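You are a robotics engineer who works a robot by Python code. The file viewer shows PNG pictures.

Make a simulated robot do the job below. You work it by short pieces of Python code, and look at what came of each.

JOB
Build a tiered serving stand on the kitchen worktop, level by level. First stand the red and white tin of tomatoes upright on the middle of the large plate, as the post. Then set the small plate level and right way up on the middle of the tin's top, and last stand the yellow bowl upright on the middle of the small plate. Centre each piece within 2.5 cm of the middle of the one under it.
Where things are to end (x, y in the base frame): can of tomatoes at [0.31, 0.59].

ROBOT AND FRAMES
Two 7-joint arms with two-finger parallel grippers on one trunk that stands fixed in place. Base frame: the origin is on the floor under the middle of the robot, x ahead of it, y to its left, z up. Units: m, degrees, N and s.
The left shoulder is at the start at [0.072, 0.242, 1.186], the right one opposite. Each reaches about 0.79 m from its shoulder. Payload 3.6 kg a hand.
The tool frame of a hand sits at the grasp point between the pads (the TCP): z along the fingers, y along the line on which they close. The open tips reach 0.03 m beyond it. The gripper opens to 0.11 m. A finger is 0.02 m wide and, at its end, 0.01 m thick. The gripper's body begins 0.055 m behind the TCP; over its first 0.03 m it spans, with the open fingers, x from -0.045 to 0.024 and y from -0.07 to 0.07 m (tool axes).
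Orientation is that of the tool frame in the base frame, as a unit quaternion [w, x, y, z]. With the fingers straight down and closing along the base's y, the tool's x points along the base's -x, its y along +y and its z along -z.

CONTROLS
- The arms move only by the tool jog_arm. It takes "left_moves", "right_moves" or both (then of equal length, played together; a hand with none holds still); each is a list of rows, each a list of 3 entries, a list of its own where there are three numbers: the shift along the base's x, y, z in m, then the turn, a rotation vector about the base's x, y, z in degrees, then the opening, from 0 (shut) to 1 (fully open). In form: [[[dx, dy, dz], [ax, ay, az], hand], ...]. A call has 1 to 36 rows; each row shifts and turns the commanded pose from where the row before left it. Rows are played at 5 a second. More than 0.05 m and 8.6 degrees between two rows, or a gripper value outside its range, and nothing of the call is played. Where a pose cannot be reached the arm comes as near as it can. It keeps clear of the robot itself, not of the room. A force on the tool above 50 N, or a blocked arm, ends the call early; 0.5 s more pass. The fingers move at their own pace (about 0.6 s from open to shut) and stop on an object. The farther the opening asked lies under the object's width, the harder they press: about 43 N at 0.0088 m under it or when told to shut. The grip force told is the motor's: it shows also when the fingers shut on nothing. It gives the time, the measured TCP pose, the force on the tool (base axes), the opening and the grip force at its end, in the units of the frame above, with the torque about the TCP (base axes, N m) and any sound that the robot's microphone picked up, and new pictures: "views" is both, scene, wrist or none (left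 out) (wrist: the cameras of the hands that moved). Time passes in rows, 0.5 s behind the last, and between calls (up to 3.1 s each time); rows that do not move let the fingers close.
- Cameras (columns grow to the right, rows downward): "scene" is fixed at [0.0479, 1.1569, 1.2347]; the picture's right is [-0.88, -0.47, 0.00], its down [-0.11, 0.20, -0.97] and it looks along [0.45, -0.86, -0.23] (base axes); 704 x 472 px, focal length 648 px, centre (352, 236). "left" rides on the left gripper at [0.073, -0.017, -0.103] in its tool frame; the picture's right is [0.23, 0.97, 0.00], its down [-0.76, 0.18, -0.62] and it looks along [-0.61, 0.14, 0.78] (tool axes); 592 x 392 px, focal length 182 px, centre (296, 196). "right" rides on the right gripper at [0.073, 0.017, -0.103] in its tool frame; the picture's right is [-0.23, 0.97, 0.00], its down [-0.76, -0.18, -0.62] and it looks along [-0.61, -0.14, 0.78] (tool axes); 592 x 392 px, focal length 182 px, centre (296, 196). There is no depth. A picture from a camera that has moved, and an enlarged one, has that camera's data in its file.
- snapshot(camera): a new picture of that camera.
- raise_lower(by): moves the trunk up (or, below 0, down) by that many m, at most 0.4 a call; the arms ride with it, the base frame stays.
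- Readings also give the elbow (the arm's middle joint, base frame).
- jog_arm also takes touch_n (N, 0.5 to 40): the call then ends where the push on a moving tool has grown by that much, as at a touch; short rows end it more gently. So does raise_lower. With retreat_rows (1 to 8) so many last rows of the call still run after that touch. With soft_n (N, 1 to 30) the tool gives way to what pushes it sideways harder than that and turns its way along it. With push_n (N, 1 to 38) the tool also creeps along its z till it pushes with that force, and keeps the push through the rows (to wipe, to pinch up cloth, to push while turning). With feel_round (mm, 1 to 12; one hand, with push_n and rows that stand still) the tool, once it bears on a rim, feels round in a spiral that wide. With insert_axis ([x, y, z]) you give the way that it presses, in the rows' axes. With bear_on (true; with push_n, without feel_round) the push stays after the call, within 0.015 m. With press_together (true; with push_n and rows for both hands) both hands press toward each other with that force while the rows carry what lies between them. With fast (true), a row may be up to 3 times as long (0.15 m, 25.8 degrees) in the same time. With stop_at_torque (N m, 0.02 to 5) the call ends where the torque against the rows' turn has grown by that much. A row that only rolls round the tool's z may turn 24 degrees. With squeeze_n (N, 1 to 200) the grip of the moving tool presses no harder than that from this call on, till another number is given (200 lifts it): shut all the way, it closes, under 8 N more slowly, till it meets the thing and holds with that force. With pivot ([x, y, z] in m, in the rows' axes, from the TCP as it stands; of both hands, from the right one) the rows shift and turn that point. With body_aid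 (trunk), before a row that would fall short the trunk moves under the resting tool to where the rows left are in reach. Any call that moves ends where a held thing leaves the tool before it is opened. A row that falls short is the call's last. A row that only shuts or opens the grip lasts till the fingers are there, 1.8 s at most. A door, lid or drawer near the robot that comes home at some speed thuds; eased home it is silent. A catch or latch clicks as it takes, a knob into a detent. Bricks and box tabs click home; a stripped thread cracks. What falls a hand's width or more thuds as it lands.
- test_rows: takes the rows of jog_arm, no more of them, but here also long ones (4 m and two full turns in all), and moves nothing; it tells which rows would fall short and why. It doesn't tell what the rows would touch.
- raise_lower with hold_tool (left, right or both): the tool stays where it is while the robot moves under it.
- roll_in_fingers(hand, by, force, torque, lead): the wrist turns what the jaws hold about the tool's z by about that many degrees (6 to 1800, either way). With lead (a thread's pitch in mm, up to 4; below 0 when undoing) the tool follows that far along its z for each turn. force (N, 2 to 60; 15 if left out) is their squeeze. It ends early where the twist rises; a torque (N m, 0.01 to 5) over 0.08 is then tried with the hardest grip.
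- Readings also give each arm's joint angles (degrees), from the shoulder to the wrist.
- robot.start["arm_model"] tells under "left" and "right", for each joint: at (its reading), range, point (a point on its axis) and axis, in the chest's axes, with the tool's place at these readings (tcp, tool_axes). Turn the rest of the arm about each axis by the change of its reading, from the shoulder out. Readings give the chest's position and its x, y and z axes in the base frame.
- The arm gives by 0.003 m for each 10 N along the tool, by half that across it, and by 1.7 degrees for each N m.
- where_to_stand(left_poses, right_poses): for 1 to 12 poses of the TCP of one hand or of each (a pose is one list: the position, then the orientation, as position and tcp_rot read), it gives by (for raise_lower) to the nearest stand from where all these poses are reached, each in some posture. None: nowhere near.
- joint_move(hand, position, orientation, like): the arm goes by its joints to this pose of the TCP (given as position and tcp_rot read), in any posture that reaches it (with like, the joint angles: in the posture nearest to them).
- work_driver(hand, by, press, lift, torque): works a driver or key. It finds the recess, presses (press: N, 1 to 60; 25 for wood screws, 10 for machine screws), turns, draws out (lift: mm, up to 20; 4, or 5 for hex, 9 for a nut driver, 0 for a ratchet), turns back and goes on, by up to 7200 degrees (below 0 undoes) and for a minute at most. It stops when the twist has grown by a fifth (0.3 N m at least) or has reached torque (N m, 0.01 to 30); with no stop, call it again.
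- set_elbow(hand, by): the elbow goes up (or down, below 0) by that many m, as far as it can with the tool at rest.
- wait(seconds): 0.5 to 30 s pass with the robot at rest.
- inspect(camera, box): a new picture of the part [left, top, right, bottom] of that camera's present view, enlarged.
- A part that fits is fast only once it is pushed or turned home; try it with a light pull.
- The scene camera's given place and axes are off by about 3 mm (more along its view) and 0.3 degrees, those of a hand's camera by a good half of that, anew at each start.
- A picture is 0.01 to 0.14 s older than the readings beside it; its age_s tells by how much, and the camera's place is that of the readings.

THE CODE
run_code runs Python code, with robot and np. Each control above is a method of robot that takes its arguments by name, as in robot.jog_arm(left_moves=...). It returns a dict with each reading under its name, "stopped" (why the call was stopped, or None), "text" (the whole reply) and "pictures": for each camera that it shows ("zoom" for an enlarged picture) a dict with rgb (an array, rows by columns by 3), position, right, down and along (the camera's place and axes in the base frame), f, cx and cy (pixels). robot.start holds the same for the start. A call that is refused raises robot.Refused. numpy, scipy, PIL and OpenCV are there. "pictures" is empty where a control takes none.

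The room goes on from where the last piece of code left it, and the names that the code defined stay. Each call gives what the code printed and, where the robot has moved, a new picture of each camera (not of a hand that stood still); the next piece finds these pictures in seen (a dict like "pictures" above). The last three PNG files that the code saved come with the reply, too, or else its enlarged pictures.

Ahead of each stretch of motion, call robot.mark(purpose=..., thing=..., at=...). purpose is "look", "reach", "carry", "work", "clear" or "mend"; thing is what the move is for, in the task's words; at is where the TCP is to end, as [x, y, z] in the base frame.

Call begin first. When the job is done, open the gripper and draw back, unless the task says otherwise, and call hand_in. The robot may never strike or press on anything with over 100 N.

Request:
begin()

```text
The code runs in /workdir/runs/start0.
time_s: 0.0
left_position: [0.3956, 0.4098, 1.1987]
left_tcp_rot: [-0.001, -0.001, 1.0, 0.0]
left_ft_force: [-0.9, 0.4, 0.2]
left_torque: [0.0, 0.0, 0.0]
left_opening: 0.1099
left_gripper_force: 0.1
left_joint angles: [5.6, 132.9, 8.1, 103.7, 163.9, -100.9, 46.9]
left_elbow: [0.1117, 0.4681, 1.3976]
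right_position: [0.411, 0.0206, 1.2051]
right_tcp_rot: [-0.001, 0.0, 1.0, 0.0]
right_ft_force: [-0.5, -0.4, -0.3]
right_torque: [0.0, -0.01, 0.0]
right_opening: 0.1099
right_gripper_force: 0.0
right_joint angles: [131.0, 8.0, -91.1, 86.6, -97.0, 116.9, -139.3]
right_elbow: [0.3349, -0.2569, 1.3537]
trunk travel left (down, up): [-0.302, 0.461]
chest position: [0.0531, 0.0005, 1.189]
chest axes: [[0.9893, 0.0, -0.1458], [0.0, 1.0, -0.0002], [0.1458, 0.0002, 0.9893]]
at 0 s; pictures: scene, right, left
```

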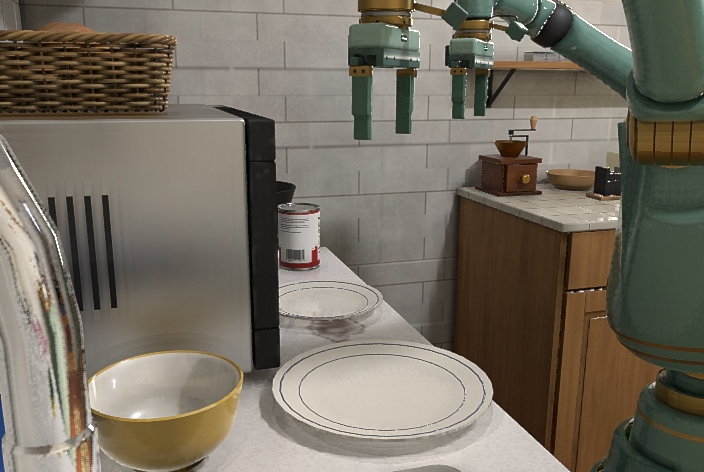

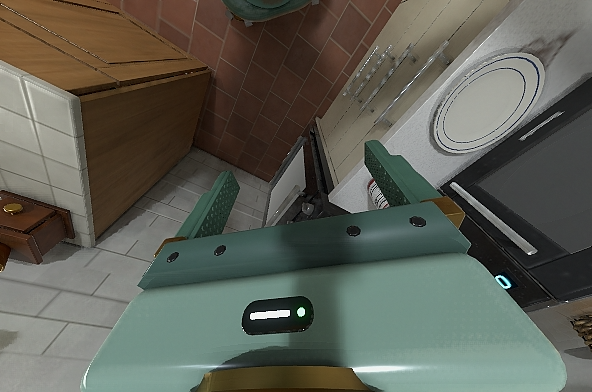

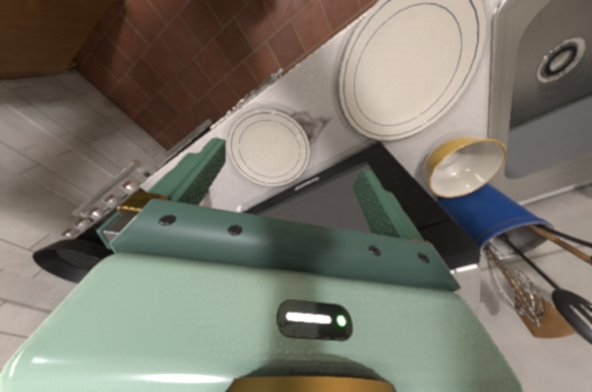

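```python
import numpy as np, cv2
from PIL import Image
st=robot.start
print(st.keys())
for k,v in st['pictures'].items():
    print(k,{a:(np.round(b,4).tolist() if a!='rgb' else b.shape) for a,b in v.items() if not isinstance(b,str)})
print(st['arm_model'])
import os; print(os.getcwd())
P0=st['pictures']
for k in P0:
    Image.fromarray(P0[k]['rgb']).resize((P0[k]['rgb'].shape[1]*2,P0[k]['rgb'].shape[0]*2),Image.LANCZOS).save(f'{k}0.png')
```

```text
dict_keys(['stopped', 'text', 'time_s', 'left_position', 'left_tcp_rot', 'left_ft_force', 'left_torque', 'left_opening', 'left_gripper_force', 'left_joint angles', 'left_elbow', 'right_position', 'right_tcp_rot', 'right_ft_force', 'right_torque', 'right_opening', 'right_gripper_force', 'right_joint angles', 'right_elbow', 'trunk travel left (down, up)', 'chest position', 'chest axes', 'pictures', 'arm_model'])
scene {'position': [0.0479, 1.1569, 1.2347], 'right': [-0.8848, -0.4659, 0.0], 'down': [-0.1064, 0.202, -0.9736], 'along': [0.4536, -0.8615, -0.2283], 'f': 648.4, 'cx': 352.0, 'cy': 236.0, 'age_s': 0.094, 'rgb': (472, 704, 3)}
right {'position': [0.339, 0.0377, 1.3097], 'right': [0.2267, 0.9739, 0.0016], 'down': [0.7627, -0.1786, 0.6217], 'along': [0.6058, -0.1397, -0.7833], 'f': 181.6, 'cx': 296.0, 'cy': 196.0, 'age_s': 0.057, 'rgb': (392, 592, 3)}
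left {'position': [0.3232, 0.3934, 1.3011], 'right': [-0.2286, 0.9735, 0.0004], 'down': [0.7612, 0.1786, 0.6235], 'along': [0.6069, 0.1429, -0.7818], 'f': 181.6, 'cx': 296.0, 'cy': 196.0, 'age_s': 0.034, 'rgb': (392, 592, 3)}
{'left': {'at': [5.6, 132.93, 8.12, 103.73, 163.86, -100.93, 46.86], 'range': [[-66.0, 170.0], [-23.0, 147.0], [-147.0, 147.0], [2.0, 144.0], [-164.0, 164.0], [-164.0, 164.0], [-172.0, 172.0]], 'point': [[0.0194, 0.1735, 0.0002], [0.0194, 0.2415, 0.0002], [0.0131, 0.31, 0.0637], [0.027, 0.4671, 0.2176], [0.1206, 0.4625, 0.2413], [0.3092, 0.4102, 0.2478], [0.3173, 0.4103, 0.1934]], 'axis': [[0.0, -1.0, -0.0002], [0.9952, 0.0, 0.098], [0.0668, -0.732, -0.678], [0.2115, 0.6744, -0.7074], [-0.9631, 0.2671, -0.0333], [-0.6977, -0.593, 0.4019], [-0.1465, -0.0007, 0.9892]], 'slides': [False, False, False, False, False, False, False], 'tcp': [0.3371, 0.4104, 0.0598], 'tool_axes': [[-0.9892, -0.0009, -0.1465], [-0.001, 1.0, 0.0006], [0.1465, 0.0007, -0.9892]]}, 'right': {'at': [130.98, 7.98, -91.09, 86.62, -97.0, 116.94, -139.34], 'range': [[-66.0, 170.0], [-23.0, 147.0], [-147.0, 147.0], [2.0, 144.0], [-164.0, 164.0], [-164.0, 164.0], [-172.0, 172.0]], 'point': [[0.0194, -0.1739, 0.0002], [0.0194, -0.2419, 0.0002], [0.0894, -0.2549, 0.061], [0.256, -0.2564, 0.2051], [0.2924, -0.1718, 0.2345], [0.324, 0.0201, 0.257], [0.3319, 0.0202, 0.2026]], 'axis': [[0.0, -1.0, -0.0002], [0.6561, 0.0002, -0.7546], [0.7473, -0.139, 0.6498], [-0.654, 0.0188, 0.7562], [0.1611, 0.9802, 0.115], [-0.4857, 0.6577, -0.5758], [0.1446, 0.001, -0.9895]], 'slides': [False, False, False, False, False, False, False], 'tcp': [0.3514, 0.0203, 0.069], 'tool_axes': [[-0.9895, 0.0005, -0.1446], [0.0004, 1.0, 0.001], [0.1446, 0.001, -0.9895]]}}
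/workdir/runs/start0
at 0 s; pictures: scene0.png, right0.png, left0.png
```

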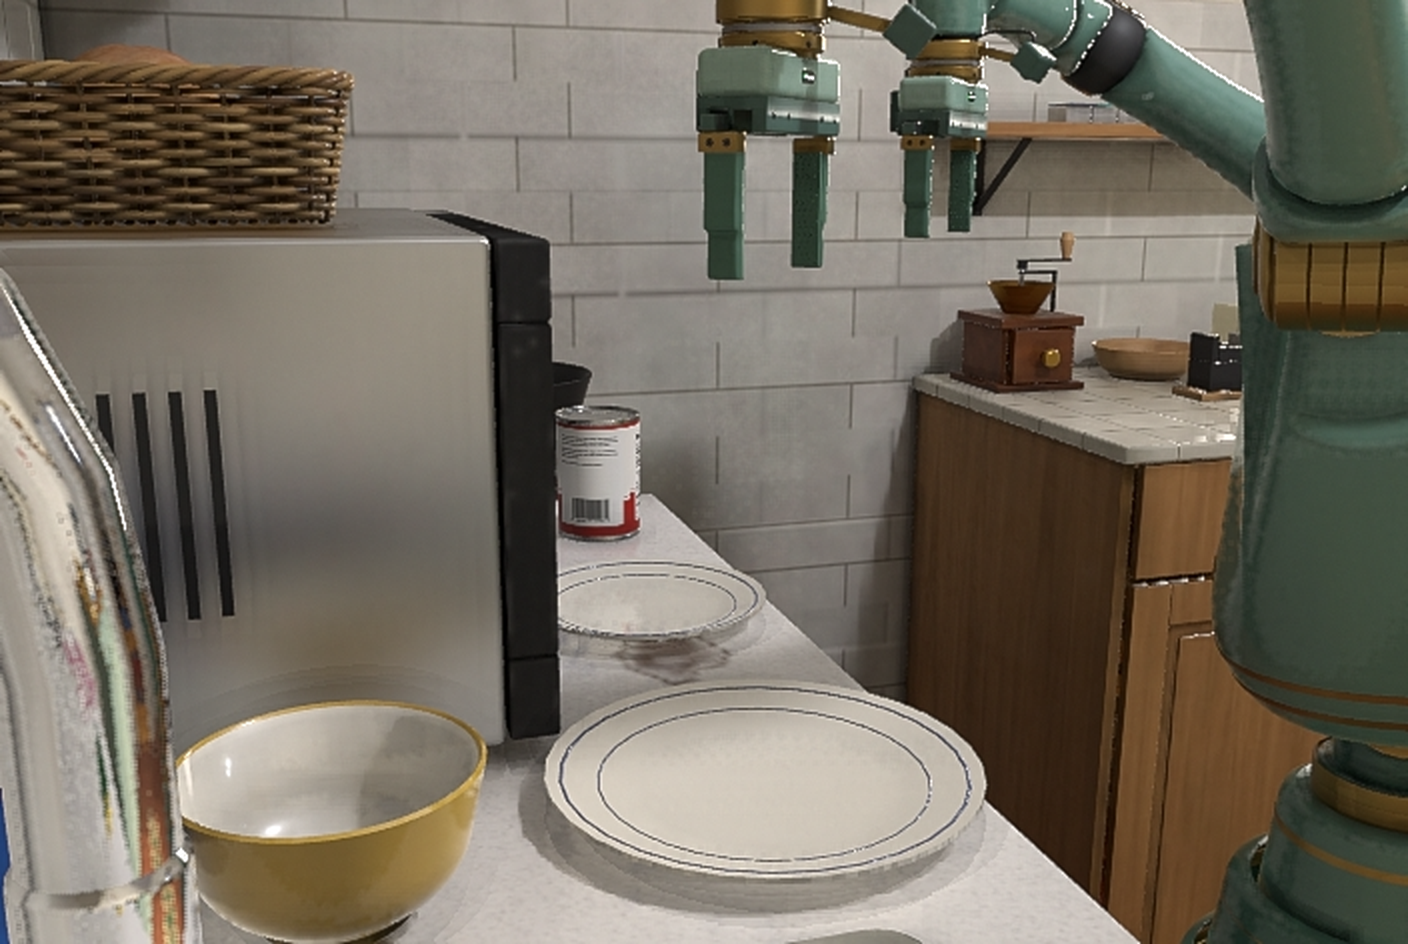

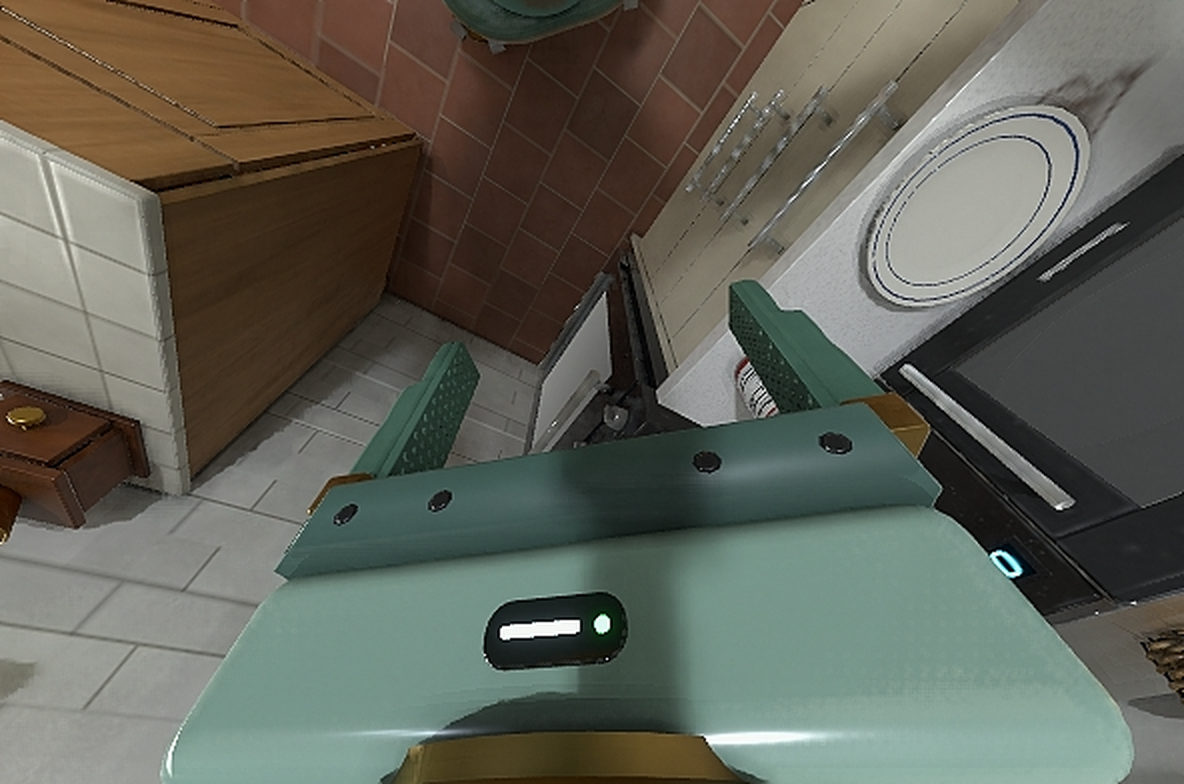

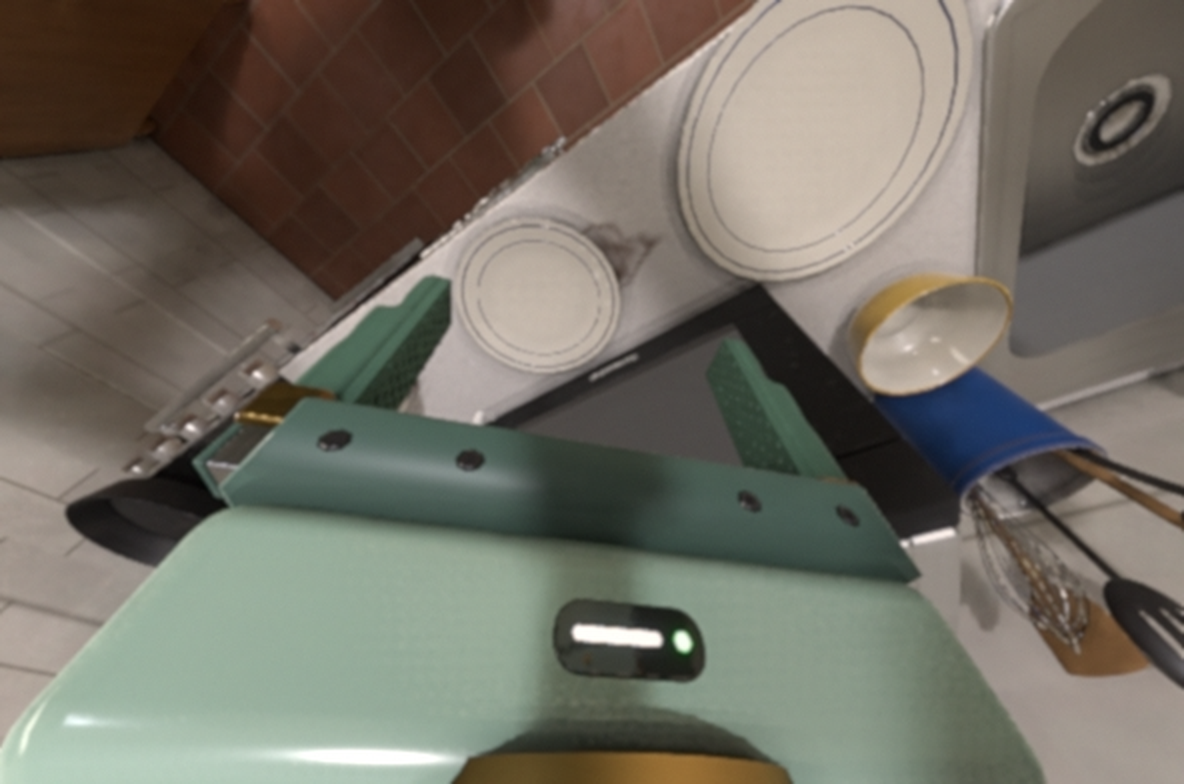

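```python
from scipy.spatial.transform import Rotation as Rot
from scipy.optimize import least_squares
def ray(p,u,v):
    d=np.array(p['along'])+np.array(p['right'])*(u-p['cx'])/p['f']+np.array(p['down'])*(v-p['cy'])/p['f']
    return np.array(p['position']),d/np.linalg.norm(d)
def onz(p,u,v,z):
    o,d=ray(p,u,v); return o+d*(z-o[2])/d[2]
def proj(p,X):
    X=np.atleast_2d(X)-np.array(p['position'])
    w=X@np.array(p['along'])
    return np.stack([p['cx']+p['f']*(X@np.array(p['right']))/w,p['cy']+p['f']*(X@np.array(p['down']))/w],1)
def tri(obs):
    A=np.zeros((3,3));b=np.zeros(3)
    for p,u,v in obs:
        o,d=ray(p,u,v);M=np.eye(3)-np.outer(d,d);A+=M;b+=M@o
    X=np.linalg.solve(A,b)
    return X,[np.round(proj(p,X)[0]-[u,v],1) for p,u,v in obs]
def zoom(cam,box,name=None):
    r=robot.inspect(camera=cam,box=box)
    z=r['pictures']['zoom']
    if name: Image.fromarray(z['rgb']).save(name+'.png')
    print(name,z['rgb'].shape,round(z['f'],1),round(z['cx'],1),round(z['cy'],1))
    return z
Z={}
Z['s_big']=zoom('scene',[260,310,510,472],'s_big')
Z['s_small']=zoom('scene',[255,265,395,350],'s_small')
Z['s_can']=zoom('scene',[240,175,360,285],'s_can')
```

```text
s_big (472, 704, 3) 1825.9 259.1 -192.6
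s_small (472, 704, 3) 3260.5 487.8 -123.5
s_can (472, 704, 3) 2782.2 575.1 261.7
at 0 s; pictures: s_big.png, s_small.png, s_can.png
```

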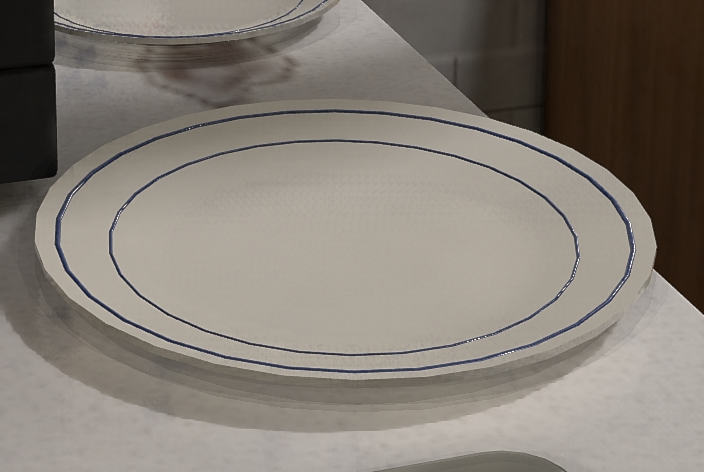

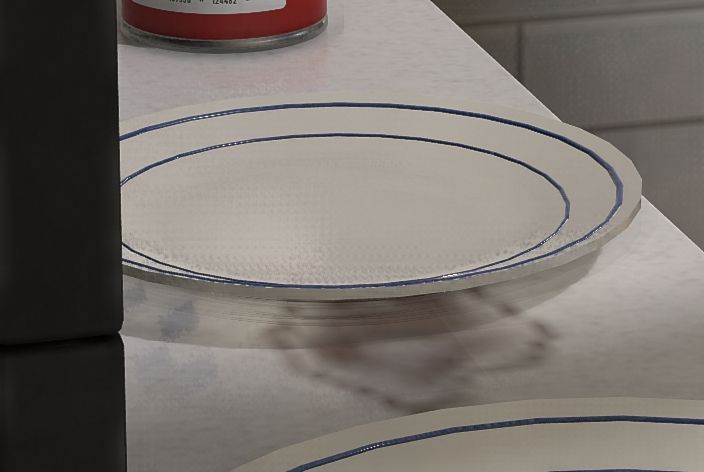

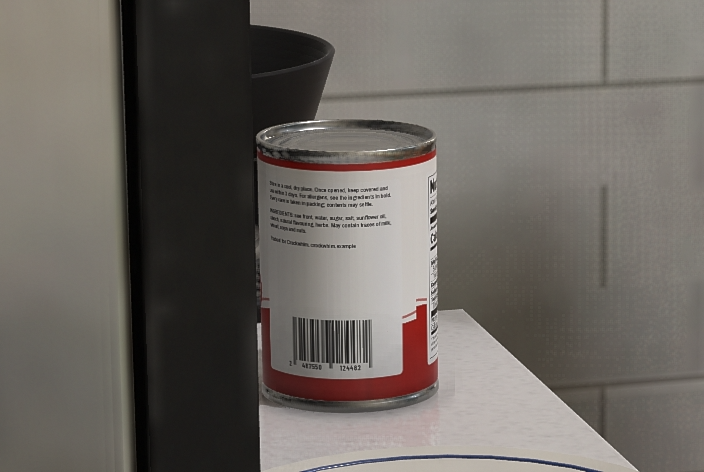

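```python
Z['l_big']=zoom('left',[320,0,520,150],'l_big')
Z['l_small']=zoom('left',[205,95,345,205],'l_small')
Z['r_small']=zoom('right',[410,35,570,170],'r_small')
```

```text
l_big (392, 592, 3) 474.5 -28.1 512.2
l_small (392, 592, 3) 647.0 370.8 359.9
r_small (392, 592, 3) 527.2 -267.3 467.5
at 0 s; pictures: l_big.png, l_small.png, r_small.png
```

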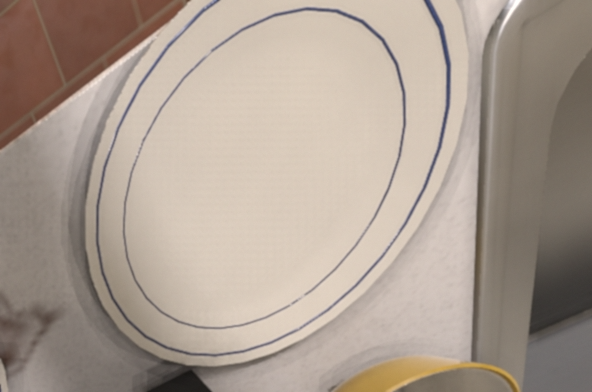

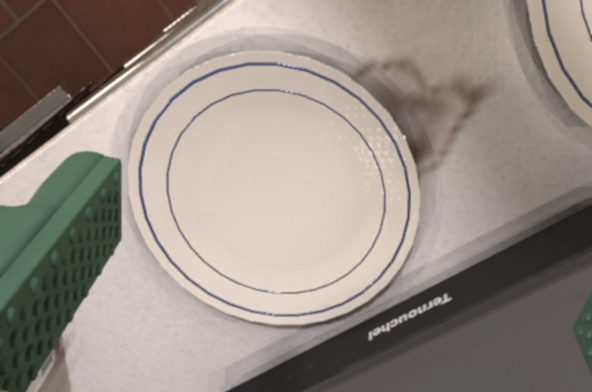

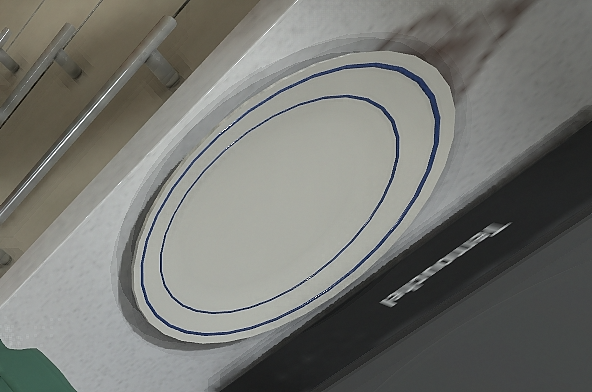

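```python
Z['s_bowl']=zoom('scene',[70,335,270,472],'s_bowl')
Z['l_bowl']=zoom('left',[410,120,560,260],'l_bowl')
Z['r_can']=zoom('right',[320,130,470,230],'r_can')
```

```text
s_bowl (472, 704, 3) 2233.9 979.0 -341.1
l_bowl (392, 592, 3) 508.3 -233.2 212.8
r_can (392, 592, 3) 711.7 -92.1 258.7
at 0 s; pictures: s_bowl.png, l_bowl.png, r_can.png
```

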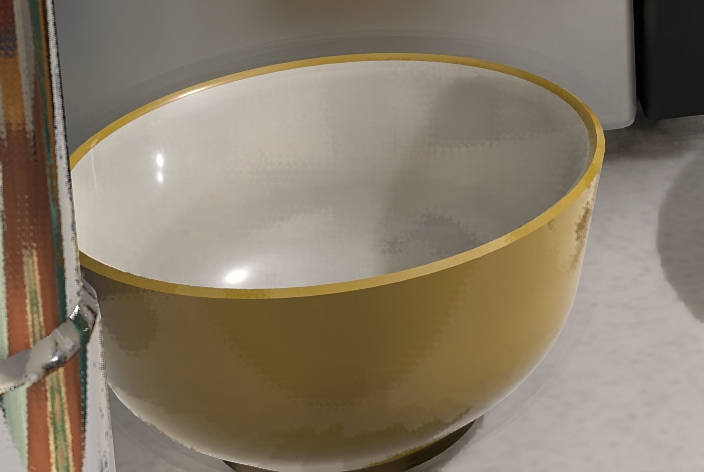

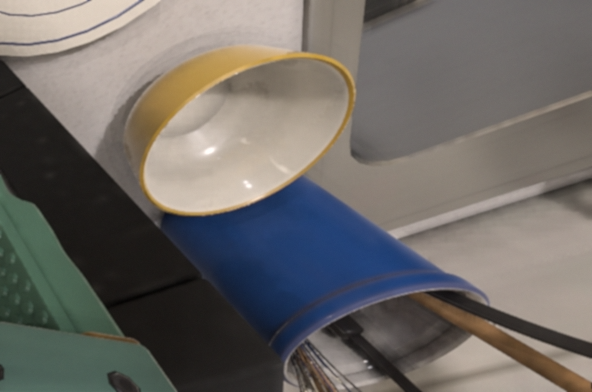

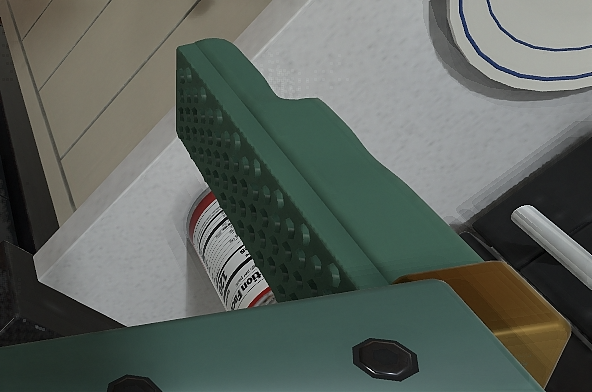

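```python
def circ(c,n=720):
    t=np.linspace(0,2*np.pi,n,endpoint=False)
    return np.stack([c[0]+c[3]*np.cos(t),c[1]+c[3]*np.sin(t),np.full(n,c[2])],1)
from scipy.spatial import cKDTree
def fitc(obs,c0,fix=None):
    def res(c):
        out=[]
        for p,pts in obs:
            q=proj(p,circ(c,3000)); d,_=cKDTree(q).query(pts)
            dist=np.linalg.norm(np.array(p['position'])-c[:3])
            out.append(d*dist/p['f']*1000/np.sqrt(len(pts))*5)
        return np.concatenate(out)
    r=least_squares(res,c0,x_scale=0.001,diff_step=None,jac='3-point')
    return r.x,np.sqrt(np.mean(r.fun**2))
def fitp(obs,c0):
    # plane back-projection residual
    def res(c):
        out=[]
        for p,pts in obs:
            X=np.array([onz(p,u,v,c[2]) for u,v in pts])
            e=X[:,:2]-c[:2]; n=np.linalg.norm(e,axis=1)
            Xc=np.c_[c[:2]+e/n[:,None]*c[3],np.full(len(n),c[2])]
            t=np.c_[-e[:,1],e[:,0],0*n]/n[:,None]
            q=proj(p,Xc); q2=proj(p,Xc+t*1e-4); tt=q2-q; tt/=np.linalg.norm(tt,axis=1)[:,None]
            dd=np.array(pts)-q
            dist=np.linalg.norm(np.array(p['position'])-c[:3])
            out.append((dd[:,0]*tt[:,1]-dd[:,1]*tt[:,0])*dist/p['f']*1000)
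        return np.concatenate(out)
    r=least_squares(res,c0,loss='soft_l1')
    return np.round(r.x,4),round(float(np.sqrt(np.mean(r.fun**2))),2)
# outer blue ring
sb=[(57,245),(64,211),(95,171),(150,141),(200,125),(270,114),(335,110),(430,117),(500,134),(570,165),(615,202),(634,240),(625,283),(580,325),(510,352),(430,368),(350,371),(250,363),(170,341),(100,303),(67,270)]
lb=[(200,15),(150,72),(118,128),(101,185),(99,245),(112,297),(145,336),(190,353),(245,351),(300,324),(350,283),(403,220),(436,152),(448,95),(444,40),(430,3)]
print('big outer ring',fitp([(Z['s_big'],sb),(Z['l_big'],lb)],[0.31,0.59,0.92,0.12]))
sb2=[(110,245),(118,213),(160,177),(230,151),(335,140),(430,150),(510,175),(560,207),(578,245),(565,285),(520,321),(450,345),(350,354),(260,345),(180,320),(130,284)]
lb2=[(210,52),(165,104),(135,165),(124,225),(134,280),(165,316),(215,328),(270,316),(330,273),(380,205),(403,135),(399,65),(370,25),(315,9),(260,21)]
print('big inner ring',fitp([(Z['s_big'],sb2),(Z['l_big'],lb2)],[0.31,0.59,0.92,0.1]))
sb3=[(35,235),(48,193),(100,150),(190,115),(330,99),(440,106),(540,134),(610,177),(645,214),(656,250),(640,292),(590,333),(510,361),(420,376),(340,378),(250,370),(160,346),(85,306),(45,270)]
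lb3=[(185,3),(130,68),(97,150),(85,220),(95,285),(130,338),(175,363),(240,365),(310,337),(370,285),(430,200),(461,125),(469,55),(462,10)]
print('big rim',fitp([(Z['s_big'],sb3),(Z['l_big'],lb3)],[0.31,0.59,0.92,0.13]))
ss=[(125,137),(200,116),(270,107),(345,104),(440,110),(520,124),(580,147),(612,172),(620,195),(605,222),(560,250),(480,274),(400,285),(320,286),(230,281),(160,270),(125,260)]
ls=[(141,190),(150,135),(190,85),(260,63),(330,76),(385,122),(408,190),(398,250),(350,299),(290,315),(220,303),(165,260)]
rs=[(142,280),(150,230),(190,165),(250,107),(320,73),(375,65),(420,82),(437,125),(425,180),(380,240),(320,293),(260,324),(205,334),(160,319)]
print('small outer ring',fitp([(Z['s_small'],ss),(Z['l_small'],ls),(Z['r_small'],rs)],[0.45,0.3,0.92,0.08]))
ss2=[(125,182),(180,155),(260,139),(340,134),(430,141),(510,161),(555,186),(568,208),(550,238),(500,263),(440,279),(200,274),(150,259)]
ls2=[(167,190),(177,140),(210,104),(270,89),(330,104),(372,145),(385,195),(372,245),(330,283),(280,293),(220,278),(180,240)]
rs2=[(161,268),(170,225),(205,170),(260,122),(320,98),(365,98),(392,120),(398,155),(380,202),(335,256),(280,294),(220,313),(180,305)]
print('small inner ring',fitp([(Z['s_small'],ss2),(Z['l_small'],ls2),(Z['r_small'],rs2)],[0.45,0.3,0.92,0.06]))
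ss3=[(125,120),(200,103),(340,92),(450,98),(540,116),(600,140),(633,166),(641,195),(622,222),(570,250),(480,277),(400,287),(320,289),(230,284),(150,272)]
ls3=[(128,190),(138,130),(185,73),(260,50),(335,65),(395,115),(420,190),(408,255),(357,308),(290,324),(215,312),(155,266)]
rs3=[(133,280),(143,222),(185,155),(250,95),(320,60),(385,51),(435,69),(455,115),(442,180),(393,245),(325,303),(260,335),(200,343),(152,325)]
print('small rim',fitp([(Z['s_small'],ss3),(Z['l_small'],ls3),(Z['r_small'],rs3)],[0.45,0.3,0.92,0.085]))
sw=[(75,157),(120,120),(190,88),(280,65),(380,53),(470,59),(545,81),(590,112),(604,145),(594,183),(550,222),(480,256),(400,280),(320,294),(240,298),(160,291),(100,272)]
lw=[(140,180),(152,140),(190,99),(240,70),(295,52),(335,59),(355,90),(349,120),(315,163),(265,197),(210,215),(165,211)]
print('bowl rim',fitp([(Z['s_bowl'],sw),(Z['l_bowl'],lw)],[0.45,0.7,0.97,0.07]))
```

```text
big outer ring (array([0.3118, 0.5852, 0.9279, 0.1056]), 1.53)
big inner ring (array([0.3118, 0.5852, 0.9232, 0.0866]), 1.01)
big rim (array([0.312 , 0.5851, 0.9303, 0.1141]), 1.41)
small outer ring (array([0.4749, 0.3385, 0.8856, 0.1083]), 52.8)
small inner ring (array([0.5005, 0.3578, 0.9441, 0.0641]), 14.17)
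small rim (array([0.5093, 0.3754, 0.9302, 0.0896]), 1.82)
bowl rim (array([0.4311, 0.7725, 0.9825, 0.0669]), 1.48)
at 0 s; pictures: none, as the robot has not moved
```

```python
for nm,a,b,c,r0 in [('outer',ss,ls,rs,0.082),('inner',ss2,ls2,rs2,0.067),('rim',ss3,ls3,rs3,0.089)]:
    print(nm,fitp([(Z['s_small'],a),(Z['l_small'],b),(Z['r_small'],c)],[0.509,0.375,0.927,r0]))
    print('  s+l',fitp([(Z['s_small'],a),(Z['l_small'],b)],[0.509,0.375,0.927,r0]))
    print('  l+r',fitp([(Z['l_small'],b),(Z['r_small'],c)],[0.509,0.375,0.927,r0]))
    print('  s+r',fitp([(Z['s_small'],a),(Z['r_small'],c)],[0.509,0.375,0.927,r0]))
# worktop corner
print('corner',tri([(Z['s_can'],464,309),(Z['r_can'],38,283)]), tri([(Z['s_can'],464,309),(Z['r_can'],33,259)]))
for z in (0.90,0.905,0.91,0.915):
    print(z)
    print(' can front bottom',onz(Z['s_can'],350,411,z),'L',onz(Z['s_can'],259,392,z),'R',onz(Z['s_can'],439,386,z))
    print(' r: can bottom',onz(Z['r_can'],186,225,z),onz(Z['r_can'],195,200,z))
    print(' edge s',onz(P0['scene'],326,247,z),onz(P0['scene'],570,472,z),onz(Z['s_small'],430,0,z),onz(Z['s_small'],700,250,z))
    print(' edge l',onz(Z['l_big'],0,148,z),onz(Z['l_big'],150,32,z))
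    print(' edge r',onz(Z['r_small'],0,308,z),onz(Z['r_small'],300,0,z),onz(Z['r_can'],38,283,z))
```

```text
outer (array([0.509 , 0.3751, 0.9283, 0.0825]), 1.38)
  s+l (array([0.507 , 0.3768, 0.9293, 0.0823]), 0.99)
  l+r (array([0.5096, 0.3763, 0.9266, 0.0829]), 1.51)
  s+r (array([0.5092, 0.3749, 0.9284, 0.0825]), 0.7)
inner (array([0.5091, 0.3754, 0.923 , 0.0677]), 1.35)
  s+l (array([0.5074, 0.3764, 0.9237, 0.0679]), 1.13)
  l+r (array([0.5091, 0.3757, 0.9226, 0.0678]), 1.57)
  s+r (array([0.5094, 0.3755, 0.9231, 0.0677]), 0.61)
rim (array([0.5093, 0.3754, 0.9302, 0.0896]), 1.82)
  s+l (array([0.5073, 0.3769, 0.9313, 0.0892]), 1.22)
  l+r (array([0.5097, 0.3765, 0.9282, 0.0903]), 2.01)
  s+r (array([0.5098, 0.3751, 0.9303, 0.0896]), 1.47)
corner (array([0.68830442, 0.05428982, 0.91348757]), [array([-1., -1.]), array([-0.4, -0.8])]) (array([0.67962417, 0.05597517, 0.90916916]), [array([13.3, 10.8]), array([ 4.7, 10. ])])
0.9
 can front bottom [0.66765228 0.18700675 0.9       ] L [0.71894909 0.18039839 0.9       ] R [0.65392353 0.13520025 0.9       ]
 r: can bottom [0.67108779 0.1634749  0.9       ] [0.65064541 0.16931698 0.9       ]
 edge s [0.71407401 0.00933162 0.9       ] [0.11533397 0.61428211 0.9       ] [0.63513213 0.08961995 0.9       ] [0.42593416 0.30132835 0.9       ]
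 edge l [0.32609833 0.41359833 0.9       ] [0.25242959 0.48640353 0.9       ]
 edge r [0.54583521 0.20997485 0.9       ] [0.39230318 0.36556778 0.9       ] [0.70110411 0.05503529 0.9       ]
0.905
 can front bottom [0.65839396 0.20149575 0.905     ] L [0.70892445 0.19498611 0.905     ] R [0.64487029 0.15046317 0.905     ]
 r: can bottom [0.66703497 0.16193994 0.905     ] [0.64684207 0.16771072 0.905     ]
 edge s [0.70412221 0.02647486 0.905     ] [0.11432659 0.62238814 0.905     ] [0.62635961 0.10556378 0.905     ] [0.4202868  0.31410952 0.905     ]
 edge l [0.3260622  0.41334654 0.905     ] [0.25331179 0.48524417 0.905     ]
 edge r [0.54331099 0.2078724  0.905     ] [0.39165267 0.36156647 0.905     ] [0.69668498 0.05482373 0.905     ]
0.91
 can front bottom [0.64913563 0.21598474 0.91      ] L [0.69889982 0.20957382 0.91      ] R [0.63581706 0.16572608 0.91      ]
 r: can bottom [0.66298215 0.16040498 0.91      ] [0.64303873 0.16610446 0.91      ]
 edge s [0.6941704 0.0436181 0.91     ] [0.11331921 0.63049417 0.91      ] [0.6175871  0.12150761 0.91      ] [0.41463944 0.3268907  0.91      ]
 edge l [0.32602607 0.41309476 0.91      ] [0.254194   0.48408481 0.91      ]
 edge r [0.54078676 0.20576995 0.91      ] [0.39100215 0.35756515 0.91      ] [0.69226584 0.05461217 0.91      ]
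0.915
 can front bottom [0.63987731 0.23047373 0.915     ] L [0.68887518 0.22416154 0.915     ] R [0.62676382 0.180989   0.915     ]
 r: can bottom [0.65892934 0.15887001 0.915     ] [0.6392354 0.1644982 0.915    ]
 edge s [0.68421859 0.06076134 0.915     ] [0.11231183 0.63860021 0.915     ] [0.60881458 0.13745144 0.915     ] [0.40899208 0.33967187 0.915     ]
 edge l [0.32598994 0.41284297 0.915     ] [0.2550762  0.48292546 0.915     ]
 edge r [0.53826253 0.2036675  0.915     ] [0.39035164 0.35356384 0.915     ] [0.6878467  0.05440061 0.915     ]
at 0 s; pictures: none, as the robot has not moved
```

```python
S=P0['scene'];L=P0['left'];R=P0['right']
def nt(X): 
    X=np.array(X); return np.round([(X[0]+X[1])/2**.5,(X[1]-X[0])/2**.5,X[2]],4)
def show(nm,t): print(nm,np.round(t[0],4),'n,t,z',nt(t[0]),t[1])
show('mw bottom corner',tri([(S,279.5,367),(L,379,141.5)]))
show('mw top corner',tri([(S,275,120),(L,479,267)]))
for z in (0.92,):
    print('mw base l',nt(onz(Z['l_small'],225,390,z)),nt(onz(Z['l_small'],592,200,z)))
    print('mw base r',nt(onz(Z['r_small'],218,390,z)),nt(onz(Z['r_small'],592,108,z)))
show('handle bottom',tri([(R,452.5,184.5),(L,240,208)]))
# tin
ct=[(256,138),(275,127),(310,121),(350,119),(400,122),(428,129),(436,137),(425,145),(390,151),(345,153),(300,151),(270,146)]
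cb=[(260,393),(280,403),(310,409),(350,411),(390,408),(420,401),(438,389)]
def res(x):
    out=[]
    for z,pts,p in [(x[3],ct,Z['s_can']),(0.911,cb,Z['s_can']),(0.913,[(186,228),(188,212),(196,199),(207,188)],Z['r_can'])]:
        q=proj(p,circ([x[0],x[1],z,x[2]],5000)); d,_=cKDTree(q).query(pts); out+=list(d*(0.4 if p is Z['s_can'] else 0.7))
    return out
r=least_squares(res,[0.665,0.188,0.0375,1.02],x_scale=0.001); print('tin',r.x,nt(r.x[:3]),np.round(r.fun,1))
print('small',nt([0.509,0.3755,0.93]),'big',nt([0.312,0.585,0.93]),'bowl',nt([0.431,0.7725,0.98]),'edge n',0.743/2**.5)
Z['r_mw']=zoom('right',[420,150,592,330],'r_mw')
Z['l_pot']=zoom('left',[420,140,592,350],'l_pot')
Z['s_grip']=zoom('scene',[320,0,540,150],'s_grip')
```

```text
mw bottom corner [0.4305 0.6007 0.9268] n,t,z [0.7292 0.1203 0.9268] [array([1.3, 0.6]), array([0. , 0.8])]
mw top corner [0.4359 0.5957 1.204 ] n,t,z [0.7294 0.113  1.204 ] [array([-2.6, -5.4]), array([-3.6, -6.7])]
mw base l [ 0.7307 -0.2231  0.92  ] [0.7291 0.0758 0.92  ]
mw base r [ 0.7351 -0.1876  0.92  ] [0.7295 0.0418 0.92  ]
handle bottom [0.6468 0.3288 0.9728] n,t,z [ 0.6899 -0.2248  0.9728] [array([-0.1, -0.3]), array([-0. ,  0.3])]
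tin [0.66312476 0.19393596 0.03641591 1.02136429] [ 0.606  -0.3318  0.0364] [0.4 0.3 0.5 0.6 0.5 0.4 1.4 1.1 0.5 0.1 0.  0.  1.5 1.7 1.9 1.8 1.6 1.2
 1.  2.1 0.6 0.  0.5]
small [ 0.6254 -0.0944  0.93  ] big [0.6343 0.193  0.93  ] bowl [0.851  0.2415 0.98  ] edge n 0.5253803384216048
r_mw (392, 592, 3) 395.4 -52.6 100.2
l_pot (392, 592, 3) 338.9 39.5 104.5
s_grip (472, 704, 3) 2040.3 106.6 742.6
at 0 s; pictures: r_mw.png, l_pot.png, s_grip.png
```

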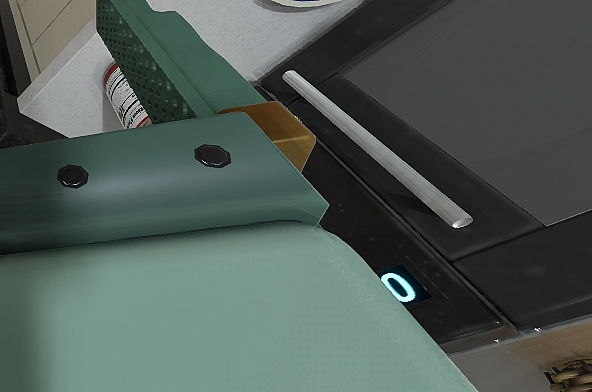

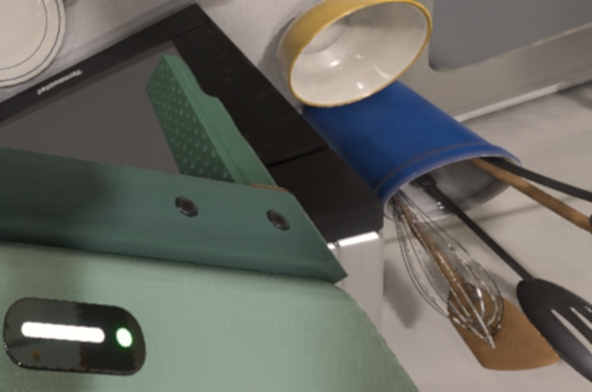

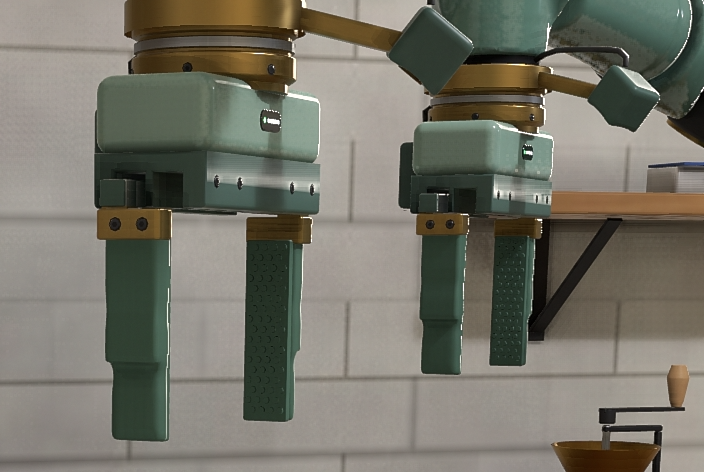

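```python
AM=st['arm_model']['left']
CP=np.array(st['chest position']); CR=np.array(st['chest axes']).T
lo,hi=np.array(AM['range']).T
def fk(q,CP=CP,CR=CR):
    Rm=np.eye(3);t=np.zeros(3);pts=[];axs=[]
    for i in range(7):
        a=np.array(AM['axis'][i]);a/=np.linalg.norm(a);p=np.array(AM['point'][i])
        pts.append(CP+CR@(Rm@p+t));axs.append(CR@Rm@a)
        Ri=Rot.from_rotvec(a*np.radians(q[i]-AM['at'][i])).as_matrix()
        t=Rm@(p-Ri@p)+t;Rm=Rm@Ri
    return CP+CR@(Rm@np.array(AM['tcp'])+t),CR@Rm@np.array(AM['tool_axes']).T,np.array(pts),np.array(axs)
print(fk(AM['at'])[:3])
def Q2R(q): return Rot.from_quat([q[1],q[2],q[3],q[0]])
def R2Q(r): q=r.as_quat(); return [q[3],q[0],q[1],q[2]]
def ori(yaw,pitch,roll=0):
    # fingers point along yaw, pitch degrees below level; roll 0: closing line level, camera below/behind
    y,p=np.radians([yaw,pitch])
    z=np.array([np.cos(y)*np.cos(p),np.sin(y)*np.cos(p),-np.sin(p)]);yy=np.array([-np.sin(y),np.cos(y),0]);x=np.cross(yy,z)
    return Rot.from_matrix(np.c_[x,yy,z])*Rot.from_euler('z',roll,degrees=True)
def longrows(p0,r0,way):
    rows=[];p=np.array(p0);r=r0
    for pp,rr,h in way:
        rows.append([(np.array(pp)-p).tolist(),np.degrees((rr*r.inv()).as_rotvec()).tolist(),h]);p=np.array(pp);r=rr
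    return rows
def xy(n,t,z): return np.array([(n-t)/2**.5,(n+t)/2**.5,z])
def dirv(yaw): return np.array([np.cos(np.radians(yaw)),np.sin(np.radians(yaw)),0])
p0=np.array(st['left_position']);r0=Q2R(st['left_tcp_rot'])
TIN=np.array([0.6631,0.1939,0.992]);BIG=np.array([0.312,0.585,0]);SM=np.array([0.509,0.3755,0])
g=ori(0,60)
way=[(TIN-0.10*g.apply([0,0,1]),g,1),(TIN,g,1),(TIN+[-0.01,-0.01,0.06],g,1),(xy(0.595,-0.05,1.06),ori(25,60),1),(BIG+[0,0,1.05],ori(45,60),1),(BIG+[0,0,1.0],ori(45,60),1),(BIG+[0,0,1.0]-0.1*ori(45,60).apply([0,0,1]),ori(45,60),1)]
print(robot.test_rows(left_moves=longrows(p0,r0,way))['text'])
for roll in (90,-90):
    w2=way+[(SM-0.17*dirv(35)+[0,0,1.0],ori(35,25,roll),1),(SM-0.10*dirv(35)+[0,0,0.935],ori(35,19,roll),1),(SM-0.12*dirv(35)+[0,0,1.07],ori(35,19,roll),1),(BIG-0.10*dirv(10)+[0,0,1.07],ori(10,19,roll),1),(BIG-0.10*dirv(10)+[0,0,1.045],ori(10,19,roll),1),(BIG-0.15*dirv(10)+[0,0,1.06],ori(10,19,roll),1)]
    print(roll,robot.test_rows(left_moves=longrows(p0,r0,w2))['text'])
```

```text
(array([0.39531187, 0.41091196, 1.19892888]), array([[-9.99975260e-01, -9.01820000e-04,  7.07090000e-04],
       [-9.29300000e-04,  1.00000012e+00,  5.02160000e-04],
       [-7.06910000e-04,  5.39380000e-04, -9.99975400e-01]]), array([[0.07232158, 0.17400004, 1.18633464],
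       [0.07232158, 0.24200004, 1.18632104],
       [0.07534729, 0.31051274, 1.25004643],
       [0.11153718, 0.46764352, 1.40024166],
       [0.20759112, 0.46304826, 1.41004211],
       [0.3951208 , 0.41074956, 1.38898514],
       [0.39520261, 0.41083868, 1.33398622]]))
left hand would fall short: row 2, 3 (row 2: joint 1, 2 at its end (1 is at the shoulder); short by 0.038 m and 0.0 degrees; another posture of the arm reaches the last pose; with body_aid the robot looks for a place from which the rows are in reach)
90 left hand would fall short: row 2, 3, 8, 9, 10, 11, 12, 13 (row 2: joint 1, 2 at its end (1 is at the shoulder); short by 0.038 m and 0.0 degrees; another posture of the arm reaches the last pose; with body_aid the robot looks for a place from which the rows are in reach)
-90 left hand would fall short: row 2, 3, 8, 9, 10, 11 (row 2: joint 1, 2 at its end (1 is at the shoulder); short by 0.038 m and 0.0 degrees; another posture of the arm reaches the last pose; with body_aid the robot looks for a place from which the rows are in reach)
at 0 s; pictures: scene
```

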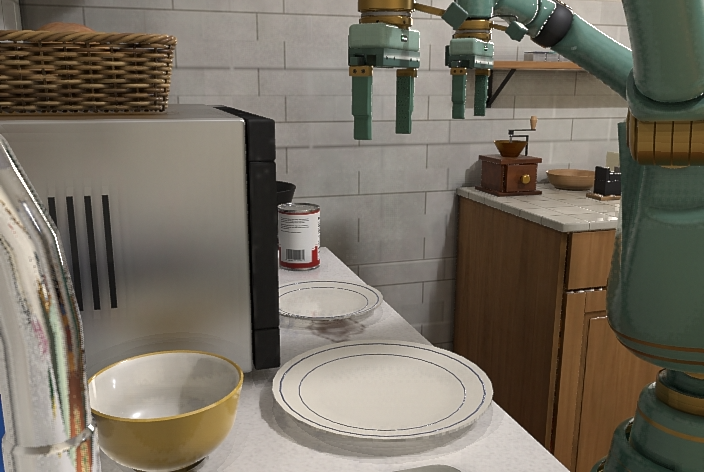

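```python
AX=np.array(AM['axis']);AX/=np.linalg.norm(AX,axis=1)[:,None];PT=np.array(AM['point']);AT=np.array(AM['at']);TA=np.array(AM['tool_axes']).T;TC=np.array(AM['tcp'])
KK=[np.array([[0,-a[2],a[1]],[a[2],0,-a[0]],[-a[1],a[0],0]]) for a in AX];K2=[k@k for k in KK]
def fk(q,CP=CP,CR=CR):
    Rm=CR.copy();t=CP.copy();pts=np.zeros((7,3));axs=np.zeros((7,3));th=np.radians(np.array(q)-AT)
    for i in range(7):
        pts[i]=Rm@PT[i]+t;axs[i]=Rm@AX[i]
        Rm=Rm@(np.eye(3)+np.sin(th[i])*KK[i]+(1-np.cos(th[i]))*K2[i]);t=pts[i]-Rm@PT[i]
    return Rm@TC+t,Rm@TA,pts,axs
def ik(p,r,q0,it=40,center=0.0,CP=CP,CR=CR):
    q=np.array(q0,float);Rt=r.as_matrix()
    for k in range(it):
        x,Rm,pts,axs=fk(q,CP,CR)
        e=np.r_[p-x,0.3*cv2.Rodrigues(Rt@Rm.T)[0].ravel()]
        J=np.r_[np.cross(axs,x-pts).T,0.3*axs.T]
        if np.linalg.norm(e)<2e-4 and (center==0 or k>12): break
        Jp=J.T@np.linalg.inv(J@J.T+1e-4*np.eye(6));dq=Jp@e
        if center and k<12:
            u=(q-(lo+hi)/2)/((hi-lo)/2);dq+=(np.eye(7)-Jp@J)@(-center*u**5)
        m=np.abs(dq).max()
        if m>0.4:dq*=0.4/m
        q=np.clip(q+np.degrees(dq),lo,hi)
    return q,np.linalg.norm(e)
rng=np.random.default_rng(0)
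def sols(p,r,n=60,**k):
    out=[]
    for i in range(n):
        q,e=ik(p,r,lo+(hi-lo)*rng.random(7),60,**k)
        if e>1e-3: continue
        for j in range(4): q,e=ik(p,r,q,40,center=0.3,**k)
        if e<1e-3 and not any(np.abs(q-o).max()<25 for o in out): out.append(q)
    return out
def pr(qs):
    for q in sorted(qs,key=lambda q:-np.minimum(q-lo,hi-q).min()): print('   ',np.round(q).astype(int),'margin',round(np.minimum(q-lo,hi-q).min()),'elbow',np.round(fk(q)[2][3],2))
keys={'tin':(TIN,ori(0,60)),'tinplace':(BIG+[0,0,1.0],ori(45,60))}
for roll in (90,-90):
    keys[f'plate{roll}']=(SM-0.10*dirv(35)+[0,0,0.935],ori(35,19,roll))
    keys[f'plateplace{roll}']=(BIG-0.10*dirv(10)+[0,0,1.045],ori(10,19,roll))
for k,(p,r) in keys.items():
    print(k);pr(sols(p,r))
```

```text
tin
    [ 80  30 -65  79  79 -96  73] margin 53 elbow [0.35 0.37 1.11]
    [  62   15  -30   79   62 -116   64] margin 38 elbow [0.33 0.31 1.03]
    [ 110   30 -115   79 -120   64 -140] margin 32 elbow [0.35 0.37 1.23]
    [ 57 -14   9  79 123 119 133] margin 9 elbow [0.32 0.17 1.01]
tinplace
    [  36  125  -59  126 -126   45 -114] margin 18 elbow [0.01 0.51 1.34]
    [  92   -1   90  126  -21 -106  -45] margin 18 elbow [0.38 0.26 1.15]
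    [ 51 121 -66 126  81 -55  87] margin 18 elbow [-0.01  0.52  1.3 ]
    [ 80 117 -83 126  84 -73  84] margin 18 elbow [-0.04  0.53  1.23]
    [ -30   53   58  126   90 -117   82] margin 18 elbow [-0.02  0.51  1.05]
    [ 99  -1  95 126  92  98  67] margin 18 elbow [0.38 0.27 1.19]
    [ -57   61   71  126 -151   96 -156] margin 9 elbow [-0.04  0.53  1.12]
    [  7  34  52 126 137 160 124] margin 4 elbow [0.08 0.43 0.94]
plate90
    [ -5  13 -13 135 -20 -86 -15] margin 9 elbow [0.03 0.31 0.88]
    [   6   37  -31  135   -3 -111   17] margin 9 elbow [0.09 0.42 0.93]
    [  27   53  -57  135   19 -131   47] margin 9 elbow [0.15 0.48 0.99]
    [ -4  17 -15 135 109  90 116] margin 9 elbow [0.04 0.33 0.89]
plateplace90
    [ -31   13   85  130 -110   76   36] margin 14 elbow [-0.12  0.34  0.96]
    [ 154   45   93  130   58  127 -125] margin 14 elbow [0.19 0.48 1.35]
    [-20  13  89 130 114 -90 -96] margin 14 elbow [-0.07  0.34  0.92]
    [ 158   45   92  130  -36 -122  141] margin 12 elbow [0.17 0.48 1.36]
    [ 12 136 -99 130 -62 -87 122] margin 11 elbow [0.06 0.48 1.39]
plate-90
    [ -8  -9  -1 135 -27 -65 138] margin 9 elbow [0.02 0.19 0.88]
    [  32   55  -64  135   23 -134 -127] margin 9 elbow [0.17 0.48 1.01]
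    [ 10  42 -37 135 104 117 -53] margin 9 elbow [0.1  0.44 0.94]
plateplace-90
    [ -38   14   83  130 -104   68 -142] margin 14 elbow [-0.14  0.34  0.98]
    [ 151   45   94  130  -29 -130  -32] margin 14 elbow [0.19 0.48 1.34]
    [151  45  94 130  57 130  53] margin 14 elbow [0.19 0.48 1.34]
    [-23  13  88 130 113 -87  83] margin 14 elbow [-0.08  0.34  0.93]
    [  0 135 -95 130 -54 -99 -53] margin 12 elbow [0.1  0.48 1.38]
    [  2 135 -96 130  65  97  67] margin 12 elbow [0.09 0.48 1.39]
at 0 s; pictures: none, as the robot has not moved
```

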